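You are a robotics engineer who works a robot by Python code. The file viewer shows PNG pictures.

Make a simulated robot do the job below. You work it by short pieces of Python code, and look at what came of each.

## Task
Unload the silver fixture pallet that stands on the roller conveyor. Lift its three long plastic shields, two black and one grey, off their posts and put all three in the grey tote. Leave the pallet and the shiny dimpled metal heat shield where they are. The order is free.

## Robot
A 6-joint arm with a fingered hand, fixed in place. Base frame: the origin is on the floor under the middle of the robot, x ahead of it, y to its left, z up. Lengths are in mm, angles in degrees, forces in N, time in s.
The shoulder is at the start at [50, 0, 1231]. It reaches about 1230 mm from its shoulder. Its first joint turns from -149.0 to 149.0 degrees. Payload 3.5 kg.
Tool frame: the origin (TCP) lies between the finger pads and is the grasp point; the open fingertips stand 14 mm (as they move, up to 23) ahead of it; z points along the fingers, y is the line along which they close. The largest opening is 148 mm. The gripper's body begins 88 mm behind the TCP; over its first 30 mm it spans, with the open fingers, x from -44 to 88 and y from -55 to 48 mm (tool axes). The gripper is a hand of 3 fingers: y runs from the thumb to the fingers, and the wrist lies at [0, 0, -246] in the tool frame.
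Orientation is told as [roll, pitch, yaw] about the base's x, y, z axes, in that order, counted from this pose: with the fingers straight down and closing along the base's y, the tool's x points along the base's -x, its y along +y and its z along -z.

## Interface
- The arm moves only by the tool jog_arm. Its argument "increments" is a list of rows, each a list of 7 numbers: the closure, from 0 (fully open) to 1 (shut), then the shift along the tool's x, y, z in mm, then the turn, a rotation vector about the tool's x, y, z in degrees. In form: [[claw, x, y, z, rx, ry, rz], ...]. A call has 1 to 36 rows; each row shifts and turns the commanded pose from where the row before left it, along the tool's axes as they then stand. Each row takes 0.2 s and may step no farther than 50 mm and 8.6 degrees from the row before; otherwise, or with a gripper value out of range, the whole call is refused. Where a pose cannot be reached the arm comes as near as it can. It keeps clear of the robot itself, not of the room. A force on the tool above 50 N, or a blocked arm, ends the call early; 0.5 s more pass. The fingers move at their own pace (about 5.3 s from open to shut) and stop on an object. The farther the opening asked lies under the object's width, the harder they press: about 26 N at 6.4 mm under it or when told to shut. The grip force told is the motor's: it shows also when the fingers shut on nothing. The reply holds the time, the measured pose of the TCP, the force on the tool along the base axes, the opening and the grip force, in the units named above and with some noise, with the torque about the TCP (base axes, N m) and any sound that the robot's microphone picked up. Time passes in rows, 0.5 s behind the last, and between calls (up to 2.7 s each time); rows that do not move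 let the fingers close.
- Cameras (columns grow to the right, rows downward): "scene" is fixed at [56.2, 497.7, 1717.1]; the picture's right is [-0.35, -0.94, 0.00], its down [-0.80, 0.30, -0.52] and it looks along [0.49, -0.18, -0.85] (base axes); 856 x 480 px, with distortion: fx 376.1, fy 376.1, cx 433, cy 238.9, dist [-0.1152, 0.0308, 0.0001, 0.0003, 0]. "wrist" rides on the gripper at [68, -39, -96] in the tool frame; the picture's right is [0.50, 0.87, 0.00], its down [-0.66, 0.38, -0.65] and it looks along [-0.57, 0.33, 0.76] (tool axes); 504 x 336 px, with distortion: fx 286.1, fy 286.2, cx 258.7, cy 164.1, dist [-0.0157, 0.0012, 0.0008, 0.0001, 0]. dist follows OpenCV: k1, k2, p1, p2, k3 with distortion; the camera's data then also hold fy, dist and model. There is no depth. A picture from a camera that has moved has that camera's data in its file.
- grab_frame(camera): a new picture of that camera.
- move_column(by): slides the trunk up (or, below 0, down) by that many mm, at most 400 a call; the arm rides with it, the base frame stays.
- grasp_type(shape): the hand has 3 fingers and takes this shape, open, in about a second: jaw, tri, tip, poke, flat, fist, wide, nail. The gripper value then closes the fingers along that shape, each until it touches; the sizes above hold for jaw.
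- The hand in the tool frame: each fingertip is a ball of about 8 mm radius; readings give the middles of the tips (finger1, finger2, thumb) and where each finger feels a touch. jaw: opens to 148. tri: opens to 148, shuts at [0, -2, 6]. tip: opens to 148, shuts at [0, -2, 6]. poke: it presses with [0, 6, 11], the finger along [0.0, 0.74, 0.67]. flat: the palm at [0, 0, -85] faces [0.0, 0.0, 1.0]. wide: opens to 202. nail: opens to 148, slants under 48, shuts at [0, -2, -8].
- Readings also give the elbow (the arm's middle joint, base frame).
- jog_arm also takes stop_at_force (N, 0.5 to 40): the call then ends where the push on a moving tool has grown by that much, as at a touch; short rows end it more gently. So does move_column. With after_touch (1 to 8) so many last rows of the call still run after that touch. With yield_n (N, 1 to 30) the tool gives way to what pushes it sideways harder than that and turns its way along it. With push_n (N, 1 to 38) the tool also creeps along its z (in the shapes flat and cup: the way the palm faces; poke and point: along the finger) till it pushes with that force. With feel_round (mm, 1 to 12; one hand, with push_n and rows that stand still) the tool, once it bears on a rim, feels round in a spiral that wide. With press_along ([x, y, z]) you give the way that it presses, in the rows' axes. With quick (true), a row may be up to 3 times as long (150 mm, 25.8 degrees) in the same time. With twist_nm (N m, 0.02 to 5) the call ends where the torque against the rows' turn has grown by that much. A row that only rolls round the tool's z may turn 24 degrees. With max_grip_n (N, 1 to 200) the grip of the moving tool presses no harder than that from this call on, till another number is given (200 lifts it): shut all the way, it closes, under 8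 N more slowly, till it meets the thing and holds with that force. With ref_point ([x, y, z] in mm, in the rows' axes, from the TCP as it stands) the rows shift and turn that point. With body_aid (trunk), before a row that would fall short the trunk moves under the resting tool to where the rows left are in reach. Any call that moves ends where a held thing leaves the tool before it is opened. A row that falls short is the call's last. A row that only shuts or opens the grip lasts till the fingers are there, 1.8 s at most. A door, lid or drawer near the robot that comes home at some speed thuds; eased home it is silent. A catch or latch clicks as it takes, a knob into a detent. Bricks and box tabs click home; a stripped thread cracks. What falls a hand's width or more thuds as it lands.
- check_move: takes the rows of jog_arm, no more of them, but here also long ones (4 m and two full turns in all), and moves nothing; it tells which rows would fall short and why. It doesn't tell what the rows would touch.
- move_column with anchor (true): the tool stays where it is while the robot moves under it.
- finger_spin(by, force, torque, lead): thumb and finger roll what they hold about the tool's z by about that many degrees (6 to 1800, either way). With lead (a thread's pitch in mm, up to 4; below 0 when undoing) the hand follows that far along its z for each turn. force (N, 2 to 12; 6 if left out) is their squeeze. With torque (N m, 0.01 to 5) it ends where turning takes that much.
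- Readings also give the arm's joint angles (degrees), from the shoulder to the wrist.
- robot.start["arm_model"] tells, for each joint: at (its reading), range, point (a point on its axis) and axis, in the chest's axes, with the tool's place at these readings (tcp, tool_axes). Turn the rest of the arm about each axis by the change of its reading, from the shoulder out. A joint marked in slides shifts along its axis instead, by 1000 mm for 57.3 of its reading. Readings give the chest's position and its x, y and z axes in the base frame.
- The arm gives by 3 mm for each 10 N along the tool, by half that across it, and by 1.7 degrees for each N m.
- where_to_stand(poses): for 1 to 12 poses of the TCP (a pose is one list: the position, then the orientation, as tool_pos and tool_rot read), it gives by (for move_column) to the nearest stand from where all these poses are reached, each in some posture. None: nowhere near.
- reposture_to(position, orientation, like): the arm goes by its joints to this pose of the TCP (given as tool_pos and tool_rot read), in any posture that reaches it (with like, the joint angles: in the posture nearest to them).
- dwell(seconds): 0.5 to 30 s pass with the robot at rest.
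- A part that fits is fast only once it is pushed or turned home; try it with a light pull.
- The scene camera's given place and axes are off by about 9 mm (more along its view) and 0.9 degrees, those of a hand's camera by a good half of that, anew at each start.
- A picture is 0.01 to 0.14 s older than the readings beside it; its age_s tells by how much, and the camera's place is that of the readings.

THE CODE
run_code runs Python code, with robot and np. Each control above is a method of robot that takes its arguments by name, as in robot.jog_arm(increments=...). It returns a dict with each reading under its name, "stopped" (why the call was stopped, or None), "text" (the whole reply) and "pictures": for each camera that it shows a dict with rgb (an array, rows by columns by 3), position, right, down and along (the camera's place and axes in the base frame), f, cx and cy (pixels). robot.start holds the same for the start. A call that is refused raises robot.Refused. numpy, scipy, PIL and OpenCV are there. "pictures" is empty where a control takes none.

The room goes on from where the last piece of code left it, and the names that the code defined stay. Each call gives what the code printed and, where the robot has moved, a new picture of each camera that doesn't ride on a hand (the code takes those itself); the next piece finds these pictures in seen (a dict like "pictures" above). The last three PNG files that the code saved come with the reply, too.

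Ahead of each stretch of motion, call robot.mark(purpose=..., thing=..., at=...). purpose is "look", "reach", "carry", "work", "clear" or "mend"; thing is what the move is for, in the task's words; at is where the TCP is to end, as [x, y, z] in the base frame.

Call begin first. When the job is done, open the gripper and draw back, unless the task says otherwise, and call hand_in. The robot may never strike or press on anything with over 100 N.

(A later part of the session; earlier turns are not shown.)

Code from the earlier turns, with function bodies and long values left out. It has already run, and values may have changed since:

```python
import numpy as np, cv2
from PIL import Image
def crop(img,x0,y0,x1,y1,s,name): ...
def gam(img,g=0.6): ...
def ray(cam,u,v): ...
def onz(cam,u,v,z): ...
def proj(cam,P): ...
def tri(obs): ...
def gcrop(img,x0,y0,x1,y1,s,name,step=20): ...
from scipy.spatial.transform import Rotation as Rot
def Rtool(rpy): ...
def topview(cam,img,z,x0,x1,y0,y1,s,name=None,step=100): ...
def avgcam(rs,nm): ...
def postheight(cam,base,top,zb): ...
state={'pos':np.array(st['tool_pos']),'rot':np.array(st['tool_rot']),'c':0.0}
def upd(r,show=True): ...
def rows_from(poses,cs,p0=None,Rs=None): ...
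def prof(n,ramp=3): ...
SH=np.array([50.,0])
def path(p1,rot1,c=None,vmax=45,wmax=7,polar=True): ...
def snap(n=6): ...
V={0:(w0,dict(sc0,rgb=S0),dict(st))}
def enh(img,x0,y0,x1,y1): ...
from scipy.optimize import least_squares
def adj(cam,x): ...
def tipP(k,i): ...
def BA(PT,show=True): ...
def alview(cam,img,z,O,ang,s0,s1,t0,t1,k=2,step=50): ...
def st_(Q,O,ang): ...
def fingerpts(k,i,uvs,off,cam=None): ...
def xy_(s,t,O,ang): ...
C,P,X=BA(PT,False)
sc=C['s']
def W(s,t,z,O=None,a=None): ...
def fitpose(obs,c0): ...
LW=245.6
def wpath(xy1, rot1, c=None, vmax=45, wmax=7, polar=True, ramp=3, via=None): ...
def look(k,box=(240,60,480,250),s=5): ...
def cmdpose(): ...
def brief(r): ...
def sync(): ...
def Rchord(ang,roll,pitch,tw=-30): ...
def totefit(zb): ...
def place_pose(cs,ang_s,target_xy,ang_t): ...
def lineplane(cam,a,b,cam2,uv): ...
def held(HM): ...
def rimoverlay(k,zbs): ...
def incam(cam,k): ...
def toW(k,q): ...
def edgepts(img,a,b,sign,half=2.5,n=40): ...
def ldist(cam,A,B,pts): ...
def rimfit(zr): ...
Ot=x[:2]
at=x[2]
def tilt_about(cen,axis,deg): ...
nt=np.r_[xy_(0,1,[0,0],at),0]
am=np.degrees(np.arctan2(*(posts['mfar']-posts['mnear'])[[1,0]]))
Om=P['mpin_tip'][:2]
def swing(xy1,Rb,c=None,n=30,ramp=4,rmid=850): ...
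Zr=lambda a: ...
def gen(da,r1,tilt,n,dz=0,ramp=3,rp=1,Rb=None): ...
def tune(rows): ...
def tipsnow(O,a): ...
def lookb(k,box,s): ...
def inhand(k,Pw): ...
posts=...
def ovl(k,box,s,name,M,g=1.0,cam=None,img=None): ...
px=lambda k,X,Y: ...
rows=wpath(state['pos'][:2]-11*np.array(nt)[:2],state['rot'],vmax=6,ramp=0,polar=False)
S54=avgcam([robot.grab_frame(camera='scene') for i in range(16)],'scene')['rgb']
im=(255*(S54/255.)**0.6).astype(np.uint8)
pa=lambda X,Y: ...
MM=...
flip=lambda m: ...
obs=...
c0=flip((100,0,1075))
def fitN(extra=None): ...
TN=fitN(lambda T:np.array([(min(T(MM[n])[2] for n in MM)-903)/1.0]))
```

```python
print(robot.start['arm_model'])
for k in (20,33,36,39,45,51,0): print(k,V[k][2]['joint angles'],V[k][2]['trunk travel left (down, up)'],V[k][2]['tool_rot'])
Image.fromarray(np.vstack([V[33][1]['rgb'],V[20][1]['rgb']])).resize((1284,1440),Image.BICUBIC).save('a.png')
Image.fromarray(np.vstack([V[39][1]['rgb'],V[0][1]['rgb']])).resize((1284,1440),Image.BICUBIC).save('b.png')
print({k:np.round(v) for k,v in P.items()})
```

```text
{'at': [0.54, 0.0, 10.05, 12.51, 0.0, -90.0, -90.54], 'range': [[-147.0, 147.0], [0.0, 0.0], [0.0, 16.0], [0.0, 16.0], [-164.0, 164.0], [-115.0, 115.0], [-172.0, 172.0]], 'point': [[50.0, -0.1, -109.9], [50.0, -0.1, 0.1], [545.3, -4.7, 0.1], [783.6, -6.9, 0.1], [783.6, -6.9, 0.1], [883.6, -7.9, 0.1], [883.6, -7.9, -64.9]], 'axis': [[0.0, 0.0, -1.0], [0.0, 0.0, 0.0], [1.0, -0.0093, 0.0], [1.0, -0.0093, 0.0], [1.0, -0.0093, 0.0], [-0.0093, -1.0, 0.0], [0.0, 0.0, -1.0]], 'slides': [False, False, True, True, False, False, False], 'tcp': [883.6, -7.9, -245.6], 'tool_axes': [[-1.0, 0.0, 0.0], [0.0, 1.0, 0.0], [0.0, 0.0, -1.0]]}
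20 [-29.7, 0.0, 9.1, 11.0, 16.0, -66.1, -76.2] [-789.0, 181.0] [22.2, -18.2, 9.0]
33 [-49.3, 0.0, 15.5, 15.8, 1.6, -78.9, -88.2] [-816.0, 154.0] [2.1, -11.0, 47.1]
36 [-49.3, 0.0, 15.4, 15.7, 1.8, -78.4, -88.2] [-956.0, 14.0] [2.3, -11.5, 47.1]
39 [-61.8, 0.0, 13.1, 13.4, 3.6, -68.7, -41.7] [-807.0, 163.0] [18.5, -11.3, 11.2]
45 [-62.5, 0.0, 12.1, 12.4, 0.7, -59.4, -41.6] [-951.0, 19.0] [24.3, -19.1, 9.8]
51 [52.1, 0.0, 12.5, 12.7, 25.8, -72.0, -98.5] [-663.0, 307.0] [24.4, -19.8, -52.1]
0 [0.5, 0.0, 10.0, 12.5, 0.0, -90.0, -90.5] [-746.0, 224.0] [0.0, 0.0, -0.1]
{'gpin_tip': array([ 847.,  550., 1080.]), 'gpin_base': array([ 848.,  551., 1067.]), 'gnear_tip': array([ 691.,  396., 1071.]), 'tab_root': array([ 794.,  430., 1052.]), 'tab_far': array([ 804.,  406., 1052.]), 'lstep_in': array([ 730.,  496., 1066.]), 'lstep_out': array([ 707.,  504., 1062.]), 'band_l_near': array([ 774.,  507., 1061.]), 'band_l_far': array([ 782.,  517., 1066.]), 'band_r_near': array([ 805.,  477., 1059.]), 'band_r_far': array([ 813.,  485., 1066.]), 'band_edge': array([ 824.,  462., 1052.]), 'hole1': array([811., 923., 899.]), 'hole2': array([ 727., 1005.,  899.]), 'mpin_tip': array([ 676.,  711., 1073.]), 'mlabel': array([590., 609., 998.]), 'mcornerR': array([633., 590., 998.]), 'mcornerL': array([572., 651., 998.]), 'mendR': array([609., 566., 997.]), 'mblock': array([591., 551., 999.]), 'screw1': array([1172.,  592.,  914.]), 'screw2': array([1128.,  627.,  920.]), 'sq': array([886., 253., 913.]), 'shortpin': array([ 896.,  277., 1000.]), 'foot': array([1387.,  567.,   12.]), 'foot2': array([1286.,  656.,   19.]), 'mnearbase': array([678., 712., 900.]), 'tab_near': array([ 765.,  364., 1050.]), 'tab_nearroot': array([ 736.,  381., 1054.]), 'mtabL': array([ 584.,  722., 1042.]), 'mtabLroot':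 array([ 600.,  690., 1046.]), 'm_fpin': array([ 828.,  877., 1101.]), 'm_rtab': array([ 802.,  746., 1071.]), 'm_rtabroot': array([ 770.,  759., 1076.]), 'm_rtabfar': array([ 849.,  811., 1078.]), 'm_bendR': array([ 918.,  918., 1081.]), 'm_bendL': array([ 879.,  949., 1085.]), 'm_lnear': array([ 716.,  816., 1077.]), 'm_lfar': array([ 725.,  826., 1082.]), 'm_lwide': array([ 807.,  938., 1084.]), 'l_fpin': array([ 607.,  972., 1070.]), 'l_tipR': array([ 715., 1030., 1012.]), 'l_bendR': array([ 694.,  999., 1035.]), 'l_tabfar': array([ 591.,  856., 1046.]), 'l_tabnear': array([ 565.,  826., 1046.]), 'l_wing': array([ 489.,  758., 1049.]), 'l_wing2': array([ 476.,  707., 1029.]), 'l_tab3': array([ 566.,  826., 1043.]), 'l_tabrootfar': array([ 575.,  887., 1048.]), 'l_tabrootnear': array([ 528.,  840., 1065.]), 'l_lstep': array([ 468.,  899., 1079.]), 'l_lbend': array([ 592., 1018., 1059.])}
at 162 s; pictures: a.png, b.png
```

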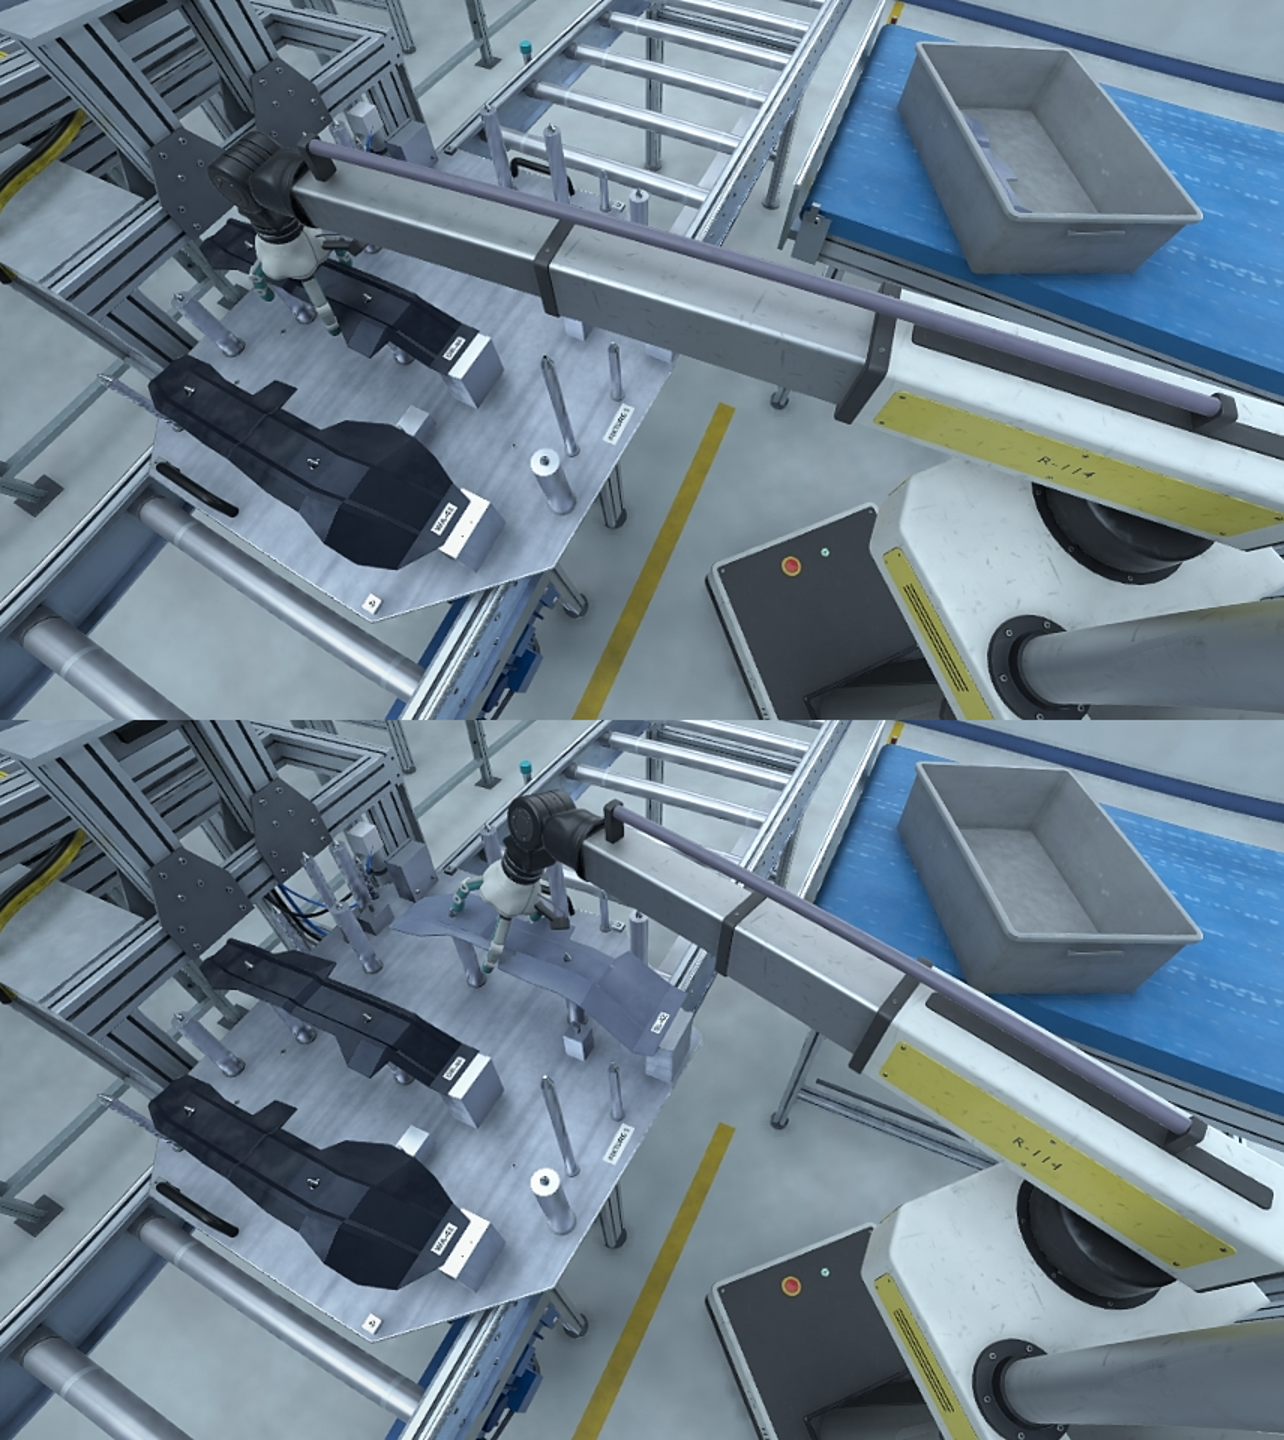

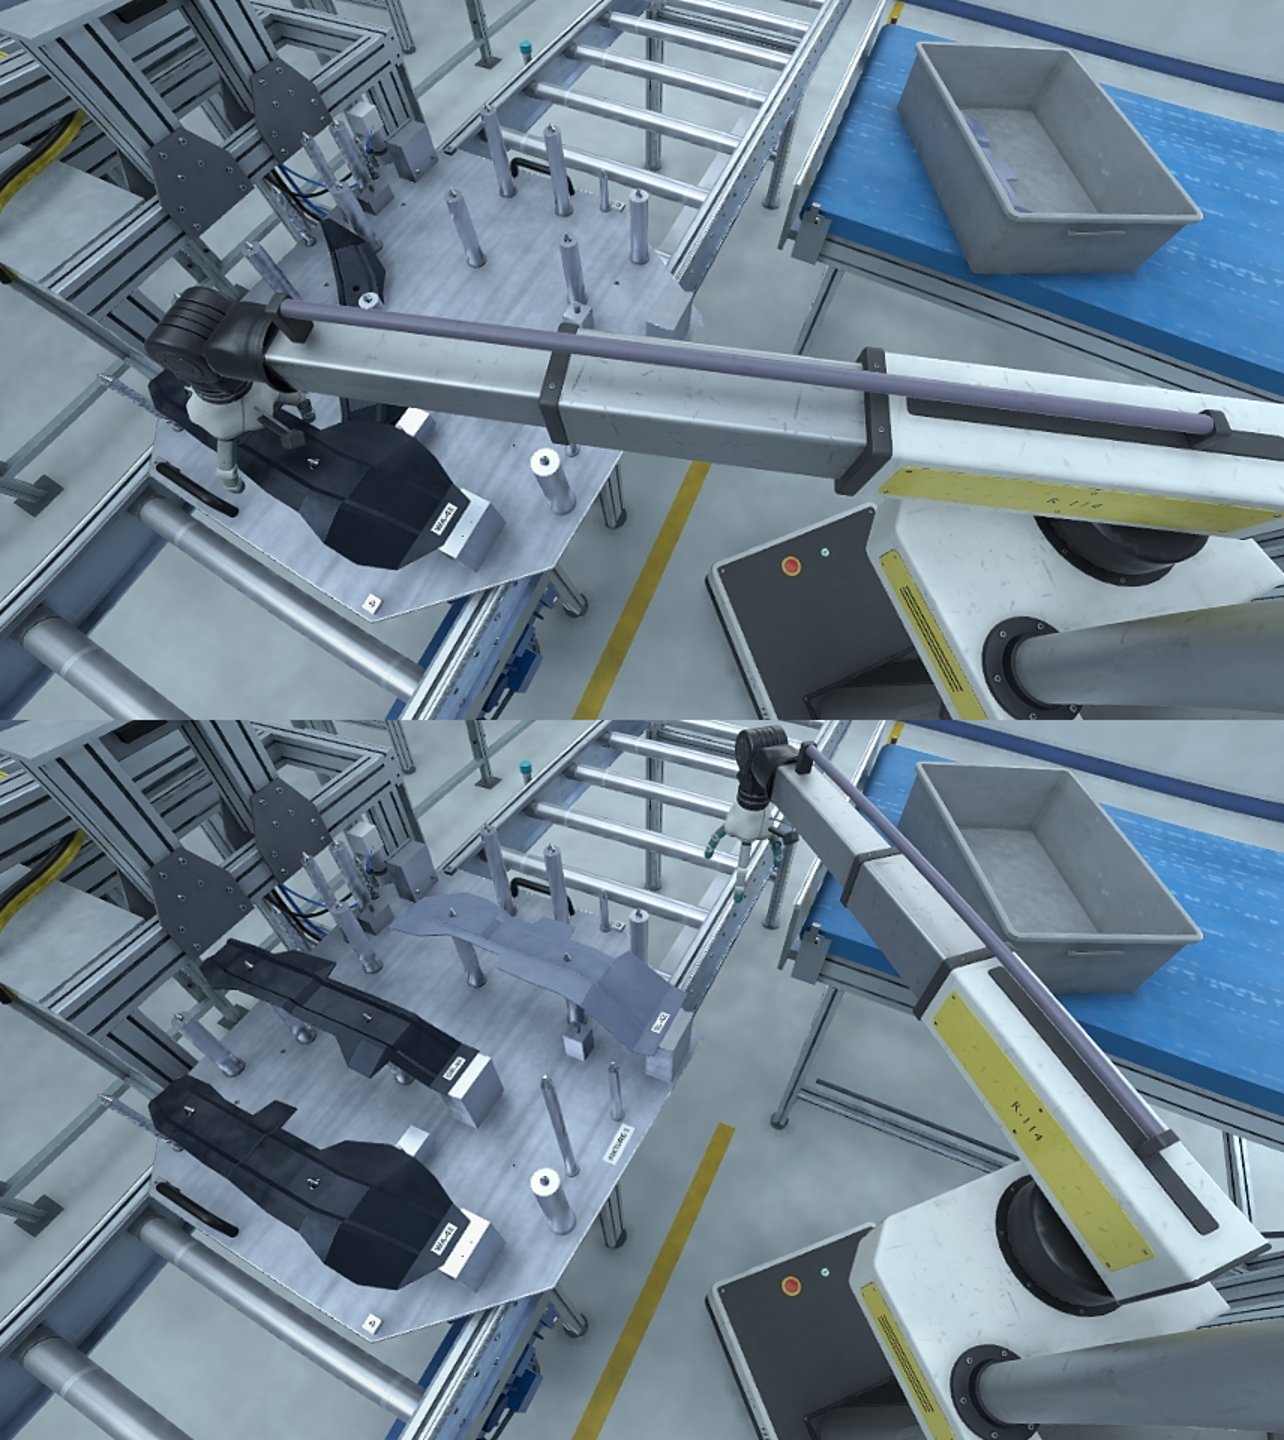

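```python
def armframe(k):
    r=V[k][2]; w=np.array(r['tool_pos'])-LW*Rtool(r['tool_rot'])[:,2]
    e=np.r_[w[:2]-SH,0]; rr=np.linalg.norm(e); e/=rr; n=np.array([-e[1],e[0],0]); return w,np.stack([e,n,[0,0,1]],1),rr
def armcam(k):
    w,B,rr=armframe(k); c=dict(sc); c['position']=B.T@(sc['position']-w)
    for n in('right','down','along'): c[n]=B.T@sc[n]
    return c
for k in (33,39,20,0,45,51,36): print(k,armframe(k)[0].round(),round(armframe(k)[2]),armcam(k)['position'].round())
ovl(33,(130,70,400,230),5,'a.png',{},0.6)
ovl(39,(90,170,400,320),4,'b.png',{},0.6)
ovl(0,(470,0,680,220),5,'c.png',{},0.6)
```

```text
33 [ 693.  748. 1300.] 986 [-606.  309.  409.]
39 [ 476.  795. 1291.] 902 [-464.  219.  418.]
20 [ 739.  392. 1273.] 792 [-538.  419.  436.]
0 [ 884.   -8. 1230.] 834 [-826.  490.  479.]
45 [ 450.  770. 1436.] 868 [-426.  214.  273.]
51 [ 592. -695. 1150.] 881 [-1259.   312.   560.]
36 [ 692.  746. 1441.] 984 [-604.  310.  268.]
at 162 s; pictures: a.png, b.png, c.png
```

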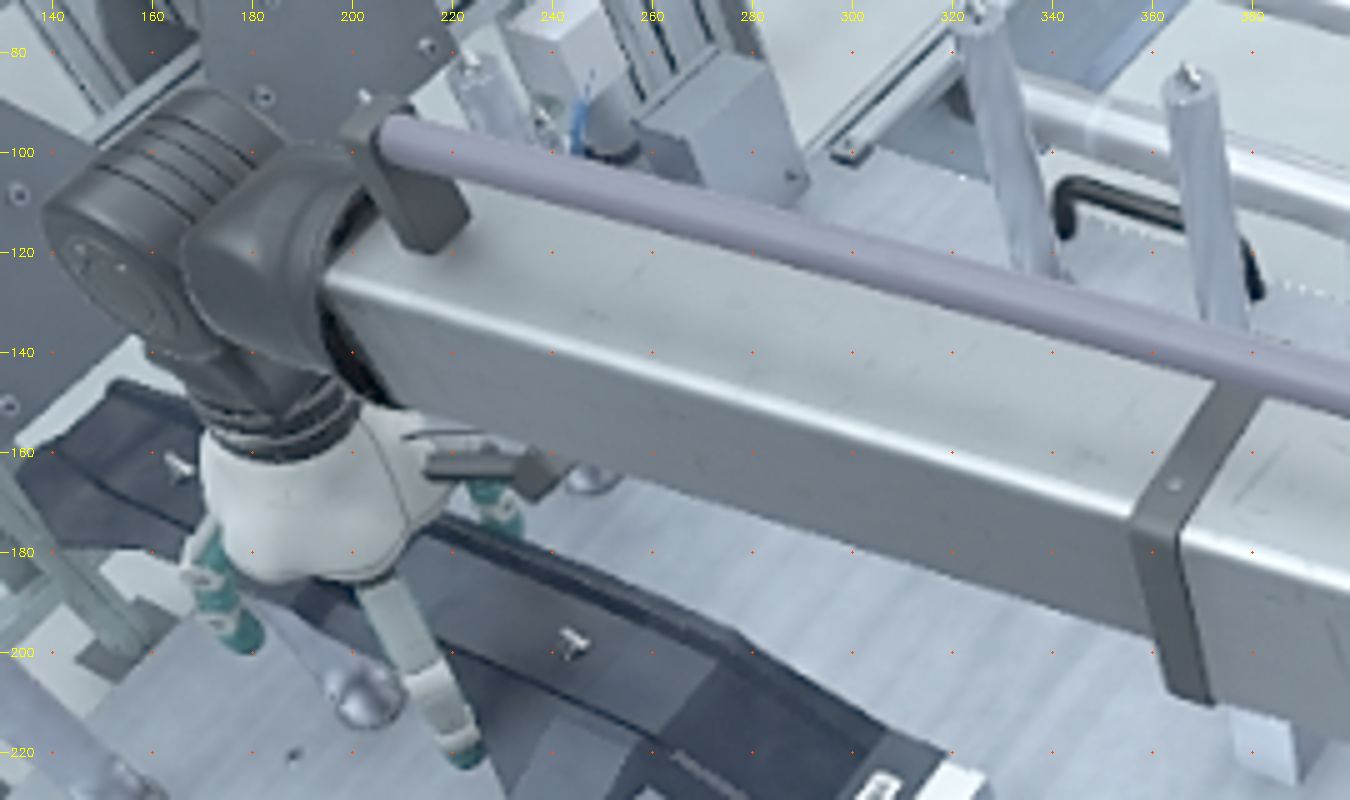

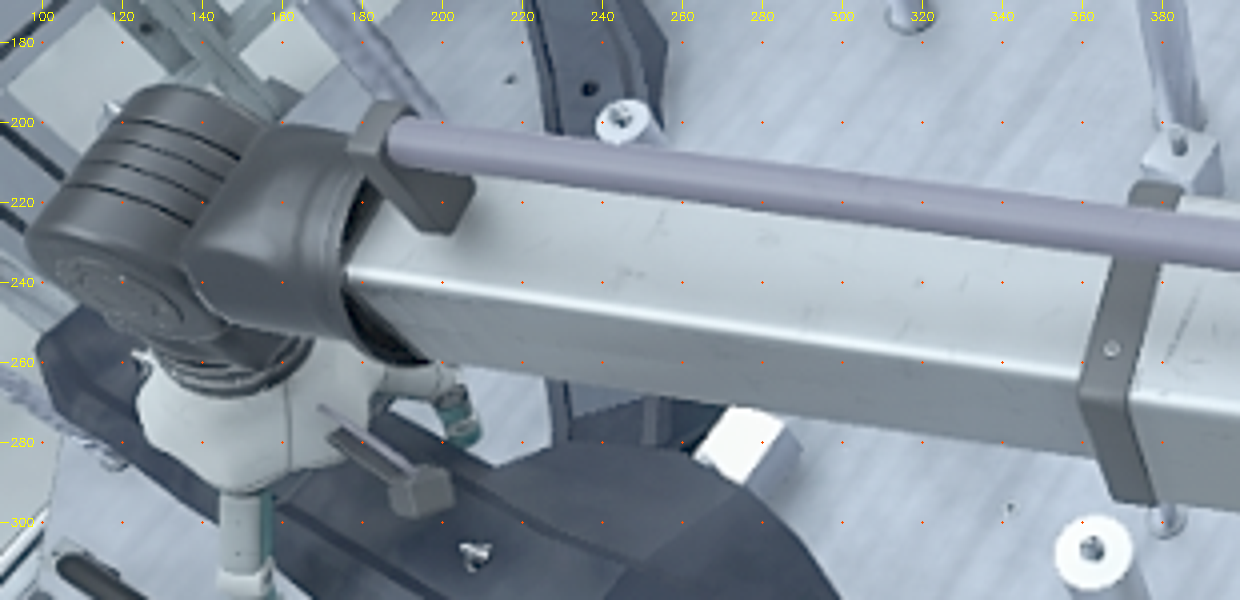

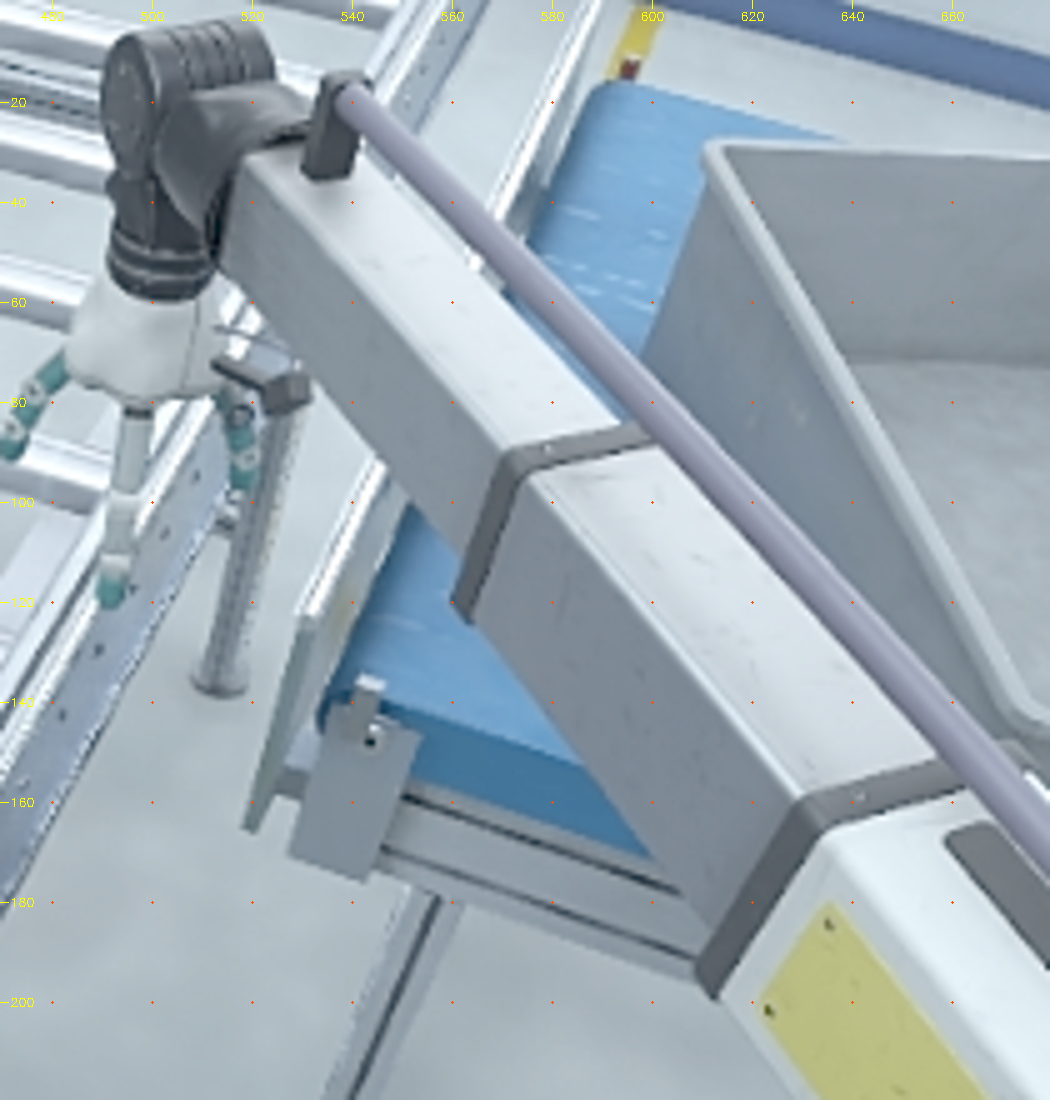

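```python
pp={33:lambda X,Y:(130+X/5-.5,70+Y/5-.5),39:lambda X,Y:(90+X/4-.5,170+Y/4-.5),0:lambda X,Y:(470+X/5-.5,Y/5-.5)}
def sect(k,top,bot):
    c=armcam(k);A=[];b=[];rs=[]
    for uv,sg in((top,1),(bot,-1)):
        o,d=ray(c,*pp[k](*uv)); n=np.array([d[2],-d[1]]); A.append([n[0],sg*n[1]]); b.append(n@o[1:]); rs.append((o,d))
    w,h=np.linalg.solve(A,b); return round(w,1),round(h,1),[round((o+d*(w-o[1])/d[1])[0]) for o,d in rs]
print('inner',sect(33,(700,391),(700,493)),sect(39,(700,324),(700,398)),sect(0,(400,330),(340,400)))
print('inner end',sect(33,(328,277),(392,405)),sect(39,(348,273),(430,364)))
print('collar',sect(33,(1178,535),(1215,705)),sect(39,(1130,400),(1157,505)),sect(0,(522,478),(472,624)))
print('mid',sect(33,(1300,572),(1300,722)),sect(39,(1200,406),(1200,505)),sect(0,(650,630),(600,778)))
print('collar2',sect(0,(822,842),(718,1000)))
# wrist housing silhouettes: distance of rays from pitch axis / roll axis
def dl(k,uv,p,a):
    o,d=ray(armcam(k),*pp[k](*uv)); n=np.cross(d,a); return abs((o-p)@n)/np.linalg.norm(n)
print('pitch drum r',dl(33,(115,140),np.zeros(3),np.array([0,1,0])),dl(39,(80,150),np.zeros(3),np.array([0,1,0])),dl(0,(190,24),np.zeros(3),np.array([0,1,0])))
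print('roll r',dl(33,(320,372),np.zeros(3),np.array([1,0,0])),dl(39,(320,338),np.zeros(3),np.array([1,0,0])),dl(39,(330,127),np.zeros(3),np.array([1,0,0])),dl(39,(400,364),np.zeros(3),np.array([1,0,0])))
M={'t4top':np.array(posts['t4'],float),'t4b':np.r_[posts['t4'][:2],900],'t7top':np.array(posts['t7'],float),'t7b':np.r_[posts['t7'][:2],900],'t6top':np.array(posts['t6'],float),'t6b':np.r_[posts['t6'][:2],900]}
ovl(53,(340,215,440,350),8,'a.png',M,0.8,sc,S54)
M={}
for n in('m1','m2','e2','w1','e3'): M[n]=np.array(posts[n],float);M[n+'b']=np.r_[posts[n][:2],900]
ovl(53,(150,70,320,360),4,'b.png',M,0.8,sc,S54)
for k in V:
    if k in C:
        u=proj(C[k],np.array(posts['t4'],float))[0]; d=(np.array(posts['t4'])-C[k]['position'])@C[k]['along']
        u2=proj(C[k],np.array([850,770,915.]))[0]; d2=(np.array([850,770,915.])-C[k]['position'])@C[k]['along']
        print(k,u.round() if d>0 and 0<u[0]<504 and 0<u[1]<336 else '', '|', u2.round() if k>35 and d2>0 and -50<u2[0]<554 and -50<u2[1]<386 else '',end=' ; ')
```

```text
inner (np.float64(28.1), np.float64(26.0), [-249, -227]) (np.float64(28.4), np.float64(28.1), [-232, -209]) (np.float64(25.6), np.float64(26.4), [-244, -216])
inner end (np.float64(28.7), np.float64(29.7), [-108, -98]) (np.float64(29.9), np.float64(31.2), [-111, -104])
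collar (np.float64(37.4), np.float64(37.6), [-411, -412]) (np.float64(38.1), np.float64(38.0), [-371, -369]) (np.float64(37.8), np.float64(35.4), [-354, -356])
mid (np.float64(35.6), np.float64(35.1), [-445, -438]) (np.float64(36.5), np.float64(36.8), [-390, -383]) (np.float64(36.3), np.float64(33.3), [-441, -450])
collar2 (np.float64(46.6), np.float64(42.2), [-552, -552])
pitch drum r 33.595271915112555 33.67302469861503 33.83468403171396
roll r 36.798111796850456 36.72484944951364 36.46471614623642 41.22549638317336
0  |  ; 1  |  ; 2  |  ; 3  |  ; 4  |  ; 9  |  ; 10  |  ; 11  |  ; 12  |  ; 13  |  ; 14  |  ; 15  |  ; 16  |  ; 17  |  ; 18  |  ; 19  |  ; 20  |  ; 21  |  ; 22  |  ; 23  |  ; 24  |  ; 25  |  ; 26  |  ; 27  |  ; 28  |  ; 29  |  ; 30  |  ; 31  |  ; 32  |  ; 33  |  ; 34  |  ; 35  |  ; 36  | [152. -45.] ; 37  | [10. 52.] ; 38  | [-18. 104.] ; 39  |  ; 40  |  ; 41  |  ; 42  |  ; 43  |  ; 44  | [-47.  15.] ; 45  | [-47.  15.] ; 46  |  ; 47  |  ; 48  |  ; 49  |  ; 50  |  ; 51  |  ; 52  |  ; 53  |  ;
at 162 s; pictures: a.png, b.png
```

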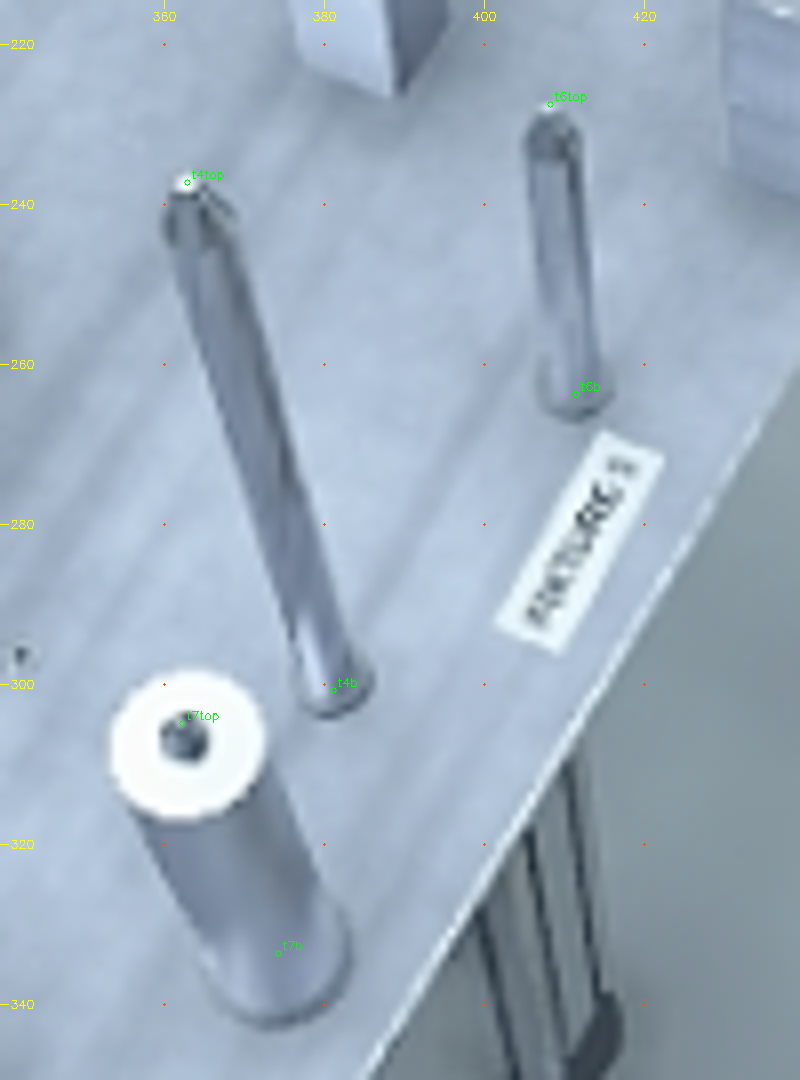

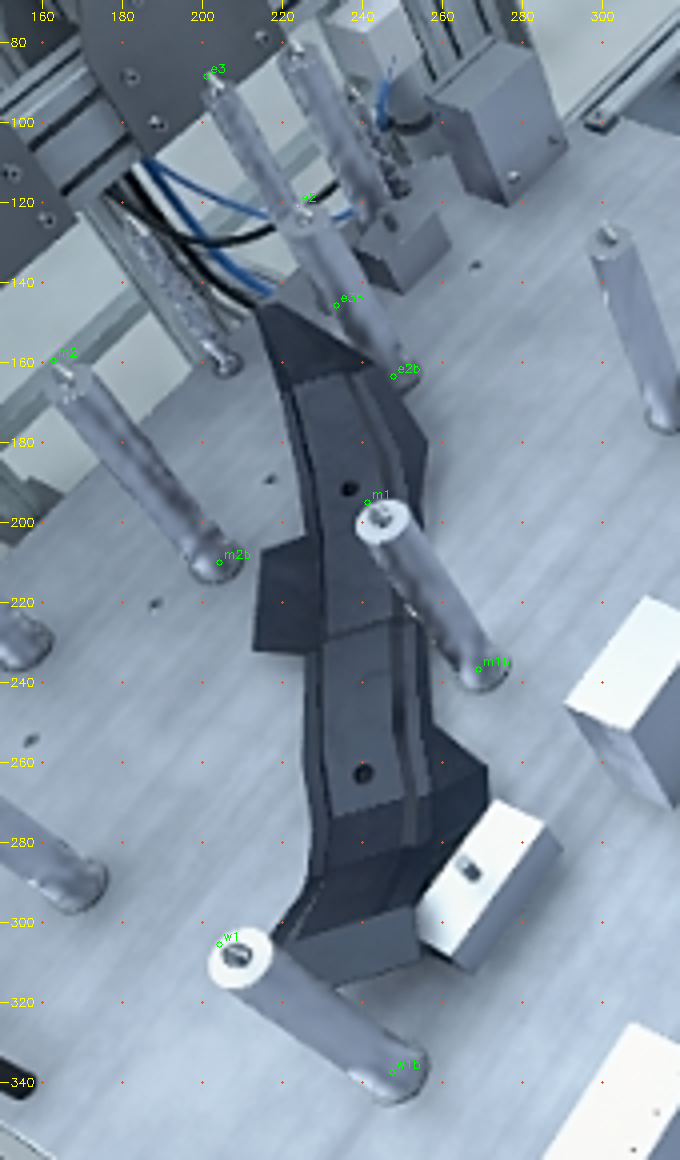

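```python
for k in list(range(4,24))+[33,34,35,36,39,40,41,42,43]:
    r=V[k][2]; print(k,r['tool_pos'][2],r['tool_rot'],r.get('shape'),r['opening'],r['gripper_force'],r['wrist_force'],r['ft_torque'],'\n    tips',r['fingertips'],'touch',r.get('touch'))
M={n:TN(m) for n,m in MM.items()}
ovl(36,(0,0,504,200),3,'a.png',M,0.55,C[36],V[36][0]['rgb'])
ovl(37,(0,0,200,200),5,'b.png',M,0.55,C[37],V[37][0]['rgb'])
```

```text
4 1044.8 [0.3, 0.1, 44.6] wide 201.2 0.0 [0.4, 0.1, 0.1] [-0.01, 0.03, -0.03] 
    tips [[95.4, 54.5, -11.2], [-95.2, 55.2, -10.2], [-0.6, -109.1, -14.0]] touch None
5 1045.1 [0.3, 0.1, 44.6] wide 163.1 13.3 [1.0, 0.0, 0.8] [0.02, 0.03, 0.05] 
    tips [[82.8, 47.4, -2.8], [-72.7, 43.0, 4.5], [-0.2, -85.8, 3.1]] touch [None, [-67.1, 31.9, -21.2], [0.4, -78.0, -12.3]]
6 1045.3 [-0.1, 0.1, 44.4] wide 133.7 26.4 [-1.9, 5.0, 13.4] [-0.33, -0.21, -0.14] 
    tips [[55.3, 41.4, 7.1], [-47.0, 34.0, 9.0], [0.0, -88.3, 1.9]] touch [[60.4, 34.8, -17.3], [-53.1, 29.8, -20.2], [0.4, -81.0, -10.5]]
7 1076.0 [-1.7, -0.1, 44.8] wide 77.9 7.9 [4.2, -3.3, 10.1] [-0.63, -0.55, 0.03] 
    tips [[36.1, 22.6, 4.5], [-29.6, 19.0, 5.5], [-0.5, -53.5, 6.0]] touch [[50.8, 24.0, -32.8], [-46.8, 22.0, -29.6], [0.8, -51.5, 10.5]]
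8 1076.0 [-1.7, -0.1, 44.8] wide 77.9 7.9 [4.2, -3.3, 10.1] [-0.63, -0.55, 0.03] 
    tips [[36.1, 22.6, 4.5], [-29.6, 19.0, 5.5], [-0.5, -53.5, 6.0]] touch [[50.8, 24.0, -32.8], [-46.8, 22.0, -29.6], [0.8, -51.5, 10.5]]
9 1075.8 [-1.7, -0.1, 44.8] wide 200.7 0.1 [0.2, 1.0, 0.3] [0.01, -0.01, -0.02] 
    tips [[94.6, 53.9, -11.3], [-94.9, 54.8, -12.4], [-0.5, -109.3, -12.9]] touch None
10 1051.4 [9.4, 0.0, 44.7] wide 200.7 0.1 [-0.7, -0.1, 0.9] [0.0, 0.01, -0.02] 
    tips [[94.6, 53.9, -11.3], [-94.9, 54.8, -12.4], [-0.5, -109.3, -12.9]] touch None
11 1050.6 [9.4, 0.2, 44.7] wide 167.3 5.0 [-0.2, -0.7, 5.7] [-0.24, -0.05, -0.01] 
    tips [[79.1, 48.5, -1.3], [-72.8, 42.0, 3.2], [0.6, -94.4, -3.1]] touch [[72.6, 39.2, -21.4], [-69.6, 33.9, -17.6], [0.1, -76.4, -36.0]]
12 1050.8 [9.6, 0.1, 44.6] wide 172.5 5.0 [-0.5, -1.5, 5.9] [-0.23, -0.06, -0.04] 
    tips [[80.5, 46.5, -1.7], [-73.7, 42.8, 2.6], [0.6, -94.4, -3.1]] touch [[73.8, 38.7, -20.7], [-69.7, 34.1, -18.2], [-0.6, -76.1, -35.6]]
13 1050.9 [9.4, 0.1, 44.5] wide 171.1 5.3 [0.9, -0.7, 8.2] [-0.19, -0.1, -0.02] 
    tips [[81.5, 47.5, -1.8], [-73.7, 42.8, 2.6], [-0.2, -94.6, -2.5]] touch [[74.1, 38.8, -21.5], [-69.4, 34.3, -18.3], [-0.4, -76.3, -34.9]]
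14 1061.0 [9.9, -0.1, 44.5] wide 160.0 4.9 [-1.0, -1.3, 3.5] [-0.05, -0.11, -0.1] 
    tips [[77.8, 43.9, 1.1], [-68.5, 39.4, 5.1], [-0.2, -90.4, 0.8]] touch [[72.1, 37.1, -16.7], [-66.1, 32.1, -11.5], [0.2, -77.3, -23.0]]
15 1054.6 [8.6, -0.3, 43.6] wide 141.0 19.8 [1.2, 0.6, 10.3] [-0.34, -0.25, -0.26] 
    tips [[51.9, 40.9, 9.1], [-49.6, 37.2, 10.9], [0.5, -87.1, 2.8]] touch [[54.7, 34.5, -5.7], [-53.1, 31.7, -6.6], [-0.3, -78.7, -13.1]]
16 1063.8 [9.0, -0.1, 44.1] wide 135.8 15.6 [0.6, 3.7, 4.4] [-0.25, -0.2, 0.0] 
    tips [[50.7, 36.8, 10.2], [-47.5, 31.9, 11.1], [-0.1, -88.8, 2.4]] touch [[54.5, 30.8, -4.4], [-51.6, 28.2, -4.4], [-0.1, -83.1, -2.6]]
17 1073.3 [8.2, 0.0, 44.4] wide 137.9 9.4 [-1.1, 4.9, 10.8] [-0.58, -0.51, 0.04] 
    tips [[59.7, 35.5, 9.0], [-51.5, 30.8, 10.4], [0.0, -86.6, 2.8]] touch [[59.7, 30.2, -5.0], [-54.3, 26.0, -3.6], [0.0, -84.2, 6.3]]
18 1090.3 [7.7, 0.0, 44.1] wide 174.8 0.0 [-0.4, -0.2, -0.7] [-0.02, 0.03, -0.04] 
    tips [[83.1, 48.2, -2.8], [-82.8, 47.9, -1.9], [-0.1, -95.6, -2.6]] touch None
19 1119.1 [22.2, -18.1, 9.0] wide 123.4 0.0 [0.1, -0.1, 0.3] [0.02, -0.04, 0.02] 
    tips [[56.3, 33.2, 7.2], [-57.8, 33.7, 6.3], [-0.4, -69.7, 6.7]] touch None
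20 1057.1 [22.2, -18.2, 9.0] wide 120.4 0.1 [0.5, 0.1, 0.3] [-0.02, -0.01, -0.02] 
    tips [[60.2, 34.4, 5.3], [-60.7, 36.0, 6.4], [-0.2, -69.9, 6.0]] touch None
21 1062.9 [23.6, -20.1, 8.5] wide 81.5 26.3 [-0.2, 1.6, 9.4] [0.78, -0.96, 0.03] 
    tips [[37.7, 25.4, 2.8], [-35.1, 22.3, 4.4], [0.0, -52.9, 4.6]] touch [[49.2, 27.9, -18.2], [-37.1, 19.2, 13.1], [3.1, -52.9, -15.9]]
22 1087.8 [22.5, -18.5, 8.8] wide 80.4 24.7 [-0.6, -0.4, -3.1] [0.2, -0.15, -0.03] 
    tips [[39.0, 21.9, 3.5], [-32.0, 13.0, 3.6], [-0.2, -54.6, 5.0]] touch [[49.6, 25.4, -19.4], [-34.5, 9.0, 13.1], [2.4, -54.2, -16.7]]
23 1198.7 [22.1, -17.9, 8.9] wide 80.0 21.9 [0.4, 1.1, -1.9] [0.16, -0.19, 0.01] 
    tips [[39.0, 21.9, 3.5], [-30.9, 13.9, 4.7], [-0.2, -54.6, 5.0]] touch [[50.0, 25.6, -18.8], [-32.6, 9.0, 13.3], [3.1, -54.1, -16.0]]
33 1058.9 [2.1, -11.0, 47.1] wide 125.0 0.0 [0.0, 0.3, -0.2] [-0.01, -0.01, 0.03] 
    tips [[60.6, 35.0, 5.9], [-61.2, 35.2, 5.8], [1.0, -69.1, 5.3]] touch None
34 1059.9 [2.0, -11.0, 47.3] wide 89.5 25.9 [-0.9, 1.8, 0.8] [-0.01, 0.02, 0.09] 
    tips [[41.4, 24.0, 6.0], [-42.9, 25.7, 5.8], [0.3, -58.4, 6.2]] touch [[52.0, 25.2, -19.8], [-54.1, 25.3, -20.9], [0.2, -56.0, -19.2]]
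35 1083.3 [2.0, -11.0, 47.1] wide 76.7 14.6 [0.0, 1.0, -2.3] [0.02, 0.04, 0.01] 
    tips [[21.2, 22.9, 1.4], [-22.5, 21.5, 1.8], [0.4, -56.5, 4.8]] touch [[40.4, 25.7, -22.5], [-40.6, 24.0, -19.4], [0.4, -56.2, -23.0]]
36 1200.3 [2.3, -11.5, 47.1] wide 73.0 0.0 [-0.5, 0.1, 0.2] [-0.02, 0.0, 0.01] 
    tips [[38.1, 21.8, 5.8], [-37.9, 21.2, 6.6], [0.2, -45.0, 5.9]] touch None
39 1063.0 [18.5, -11.3, 11.2] wide 123.9 0.0 [0.5, 0.8, -0.9] [0.01, -0.02, 0.02] 
    tips [[60.0, 34.4, 6.5], [-59.6, 35.1, 5.4], [-0.3, -69.3, 5.9]] touch None
40 1078.9 [19.8, -12.6, 11.2] wide 65.1 12.8 [-0.3, 2.9, 3.2] [0.78, -0.6, 0.25] 
    tips [[33.9, 17.4, 3.9], [-29.1, 18.8, 2.7], [-0.3, -39.8, 3.9]] touch [[45.1, 21.2, -16.2], [-30.6, 14.6, 11.4], [1.1, -54.3, -41.9]]
41 1079.1 [19.8, -12.6, 11.3] wide 64.8 16.9 [-0.1, 2.3, 3.5] [0.88, -0.64, 0.38] 
    tips [[33.6, 18.1, 4.0], [-29.1, 18.8, 2.7], [-0.1, -37.7, 4.6]] touch [[39.4, 22.2, -10.0], [-30.4, 13.9, 12.4], [0.4, -54.3, -42.1]]
42 1096.9 [18.9, -11.3, 11.8] wide 60.0 16.6 [2.4, 5.5, -3.6] [0.28, -0.07, 0.41] 
    tips [[30.0, 19.9, 4.2], [-23.2, 12.6, 2.9], [-0.7, -35.6, 3.3]] touch [[42.6, 22.7, -17.2], [-22.9, 8.1, 11.9], [0.0, -54.1, -42.0]]
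43 1114.5 [24.3, -19.1, 9.8] wide 61.4 17.1 [-0.2, -0.8, -2.9] [0.12, -0.05, 0.0] 
    tips [[29.8, 17.6, 4.1], [-23.5, 14.9, 3.8], [0.1, -38.9, 3.6]] touch [[43.5, 22.3, -17.6], [-24.4, 9.7, 13.0], [4.3, -56.0, -48.8]]
at 162 s; pictures: a.png, b.png
```

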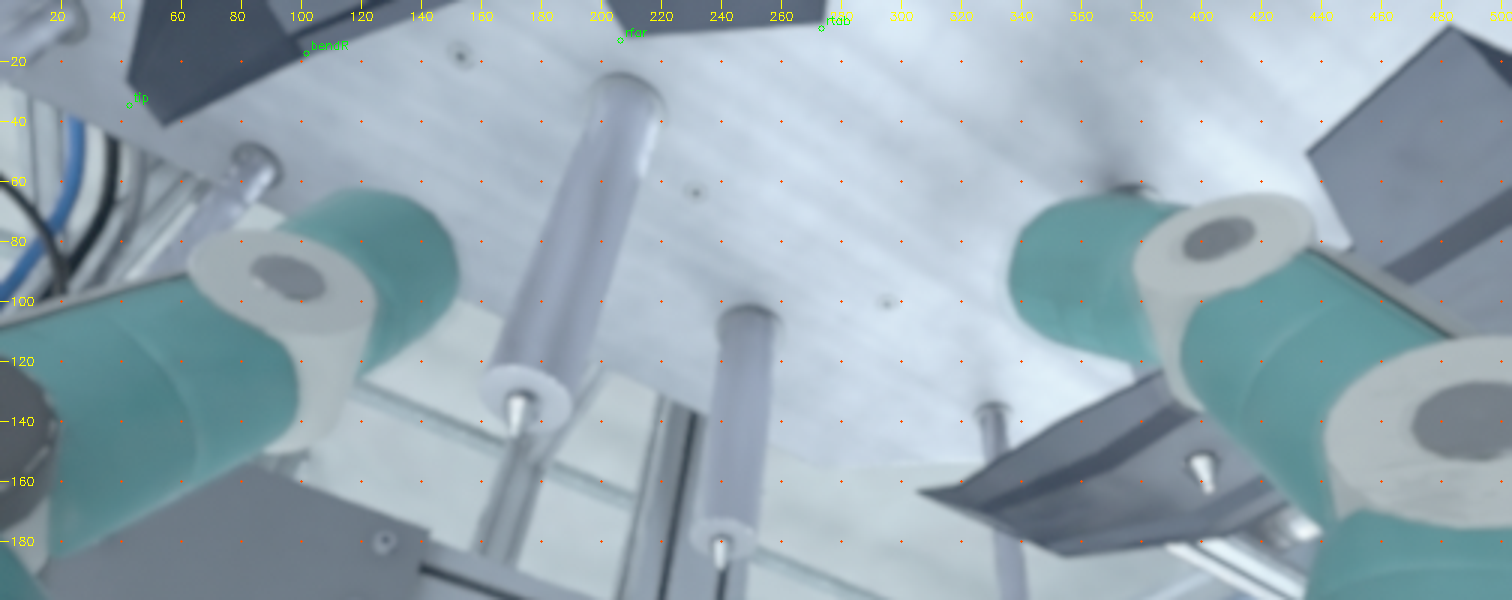

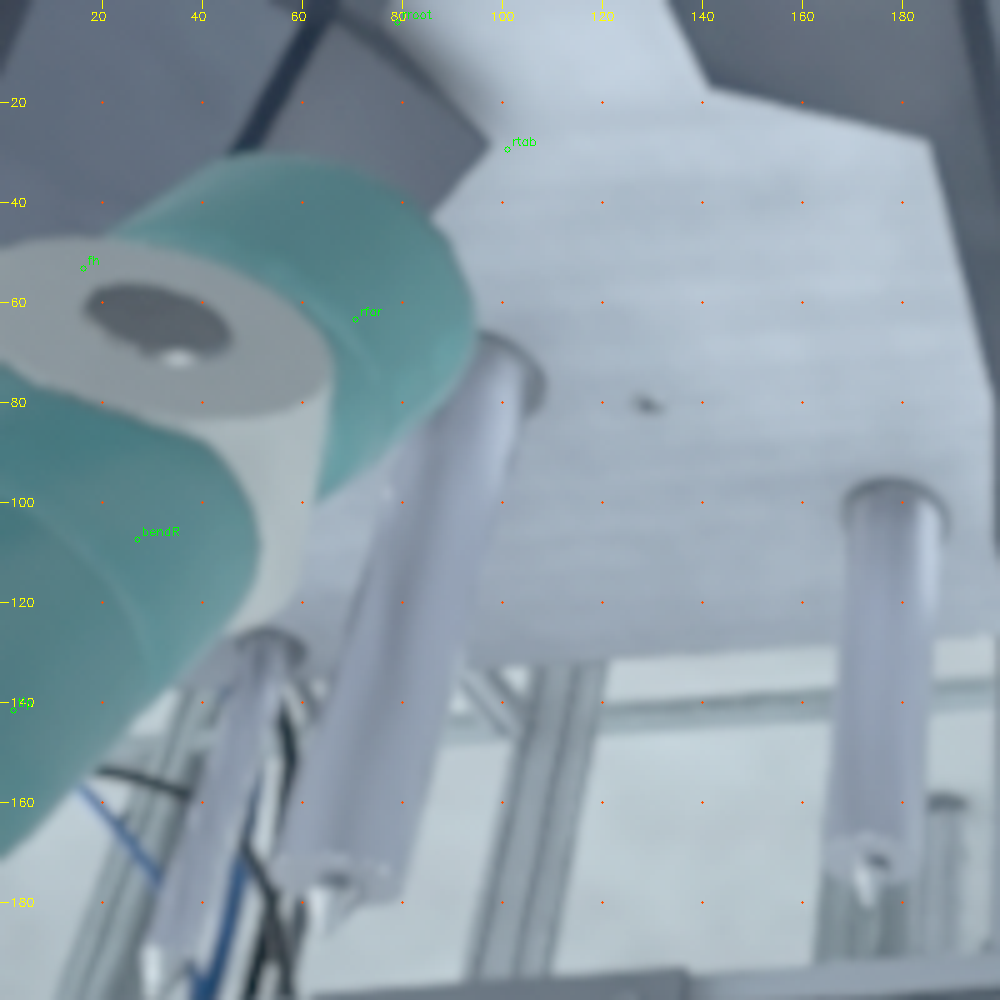

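```python
def tipsT(r,z=6): return np.array([[.866*r,.5*r,z],[-.866*r,.5*r,z],[0,-r,z]])
def gpose(Mxy,psi,rho,p,r=70,zt=909.5,show=True):
    R=Rchord(psi,rho,p); T=tipsT(r)@R.T; m=(T[0]+T[2])/2
    pos=np.r_[Mxy,0]-m; pos[2]=zt-min(T[0,2],T[2,2]); w=pos-LW*R[:,2]
    if show: print('tcp',pos.round(1),'wrist',w.round(1),'r',round(np.linalg.norm(w[:2]-SH),1),'az',round(np.degrees(np.arctan2(w[1],w[0]-50)),2),'tips',(pos+T).round(0).tolist())
    return pos,R
for psi,rho,p in((9,2.5,39),(9,-2.5,39),(10,2,39),(8,3,39)): gpose((848,767),psi,rho,p)
pg,Rg_=gpose((848,767),9,2.5,39)
Rv=Rchord(15,0,14); wv=np.r_[SH+835*np.array([np.cos(np.radians(39)),np.sin(np.radians(39))]),1433]; pv=wv+LW*Rv[:,2]; print(pv)
def camat(p,R,k=53):
    c=incam(C[k],k); c['position']=p+R@c['position']
    for n in('right','down','along'): c[n]=R@c[n]
    return c
cv_=camat(pv,Rv); print(cv_['position'])
for n in('nh','fh','rtab','rfar','lwide','lnear','tip','bendR','endL'): print(n,proj(cv_,TN(MM[n]))[0].round())
sync(); rows=swing(pv[:2],Rv,c=0.386,n=36,ramp=3,rmid=800)
print(min((q+tipsT(70)@R.T)[:,2].min() for q,R in state['plan']))
```

```text
tcp [871.3 769.5 938.8] wrist [ 720.   737.1 1129.5] r 996.1 az 47.73 tips [[839.0, 827.0, 915.0], [929.0, 777.0, 978.0], [857.0, 707.0, 910.0]]
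tcp [871.  771.8 938.8] wrist [ 717.   755.9 1129.5] r 1008.1 az 48.57 tips [[839.0, 827.0, 910.0], [928.0, 783.0, 978.0], [857.0, 707.0, 915.0]]
tcp [871.2 770.2 938.3] wrist [ 720.2  736.8 1129. ] r 996.0 az 47.71 tips [[837.0, 827.0, 914.0], [929.0, 779.0, 978.0], [859.0, 707.0, 910.0]]
tcp [871.4 768.9 939.3] wrist [ 719.7  737.5 1129.9] r 996.2 az 47.76 tips [[840.0, 827.0, 916.0], [929.0, 775.0, 979.0], [856.0, 707.0, 910.0]]
tcp [871.3 769.5 938.8] wrist [ 720.   737.1 1129.5] r 996.1 az 47.73 tips [[839.0, 827.0, 915.0], [929.0, 777.0, 978.0], [857.0, 707.0, 910.0]]
[ 756.31  540.86 1194.7 ]
[ 669.43  523.26 1264.35]
nh [ 594. -180.]
fh [404.  59.]
rtab [523.  -8.]
rfar [460.  51.]
lwide [356.  67.]
lnear [446. -53.]
tip [373. 157.]
bendR [389. 118.]
endL [ 3404. -3668.]
r 885.9448494427465 835.0 step 43.66850118792721 1.1417469071558721
1177.4541073684259
at 162 s; pictures: scene
```

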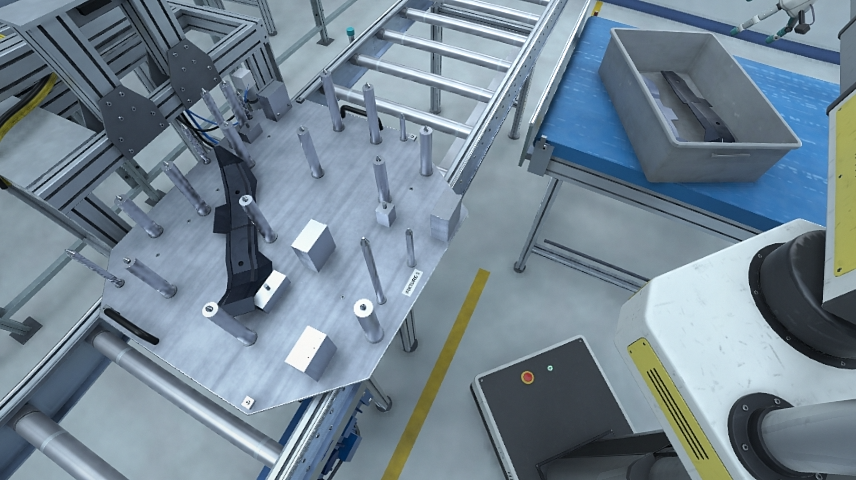

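```python
key={n:TN(MM[n]) for n in('fh','rfar','lwide','bendR','rtab')}; key['l800']=np.array([800,732,910.]); key['l750']=np.array([750,738,905.])
for (h,p,az,rr,ro) in((25,8,38,780,0),(30,5,38,780,0),(25,8,40,760,5),(20,8,40,760,10),(20,8,38,800,12),(15,8,38,800,15)):
    Rv=Rchord(h,ro,p); wv=np.r_[SH+rr*np.array([np.cos(np.radians(az)),np.sin(np.radians(az))]),1433]; pv=wv+LW*Rv[:,2]; cv_=camat(pv,Rv)
    print((h,p,az,rr,ro),cv_['position'].round(),{n:proj(cv_,v)[0].round().tolist() for n,v in key.items()})
```

```text
(25, 8, 38, 780, 0) [ 620.  466. 1268.] {'fh': [370.0, 141.0], 'rfar': [412.0, 141.0], 'lwide': [332.0, 142.0], 'bendR': [353.0, 184.0], 'rtab': [458.0, 107.0], 'l800': [365.0, 110.0], 'l750': [391.0, 84.0]}
(30, 5, 38, 780, 0) [ 614.  457. 1271.] {'fh': [350.0, 164.0], 'rfar': [390.0, 167.0], 'lwide': [315.0, 163.0], 'bendR': [333.0, 205.0], 'rtab': [433.0, 139.0], 'l800': [348.0, 135.0], 'l750': [372.0, 113.0]}
(25, 8, 40, 760, 5) [ 582.  487. 1269.] {'fh': [326.0, 146.0], 'rfar': [365.0, 144.0], 'lwide': [291.0, 149.0], 'bendR': [316.0, 187.0], 'rtab': [402.0, 111.0], 'l800': [318.0, 118.0], 'l750': [339.0, 94.0]}
(20, 8, 40, 760, 10) [ 577.  505. 1272.] {'fh': [315.0, 134.0], 'rfar': [354.0, 127.0], 'lwide': [280.0, 142.0], 'bendR': [311.0, 176.0], 'rtab': [387.0, 90.0], 'l800': [303.0, 107.0], 'l750': [320.0, 80.0]}
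(20, 8, 38, 800, 12) [ 623.  514. 1273.] {'fh': [315.0, 111.0], 'rfar': [356.0, 102.0], 'lwide': [278.0, 120.0], 'bendR': [311.0, 158.0], 'rtab': [390.0, 60.0], 'l800': [302.0, 80.0], 'l750': [320.0, 49.0]}
(15, 8, 38, 800, 15) [ 623.  527. 1275.] {'fh': [311.0, 97.0], 'rfar': [352.0, 85.0], 'lwide': [274.0, 110.0], 'bendR': [312.0, 146.0], 'rtab': [383.0, 37.0], 'l800': [294.0, 68.0], 'l750': [309.0, 34.0]}
at 162 s; pictures: none, as the robot has not moved
```

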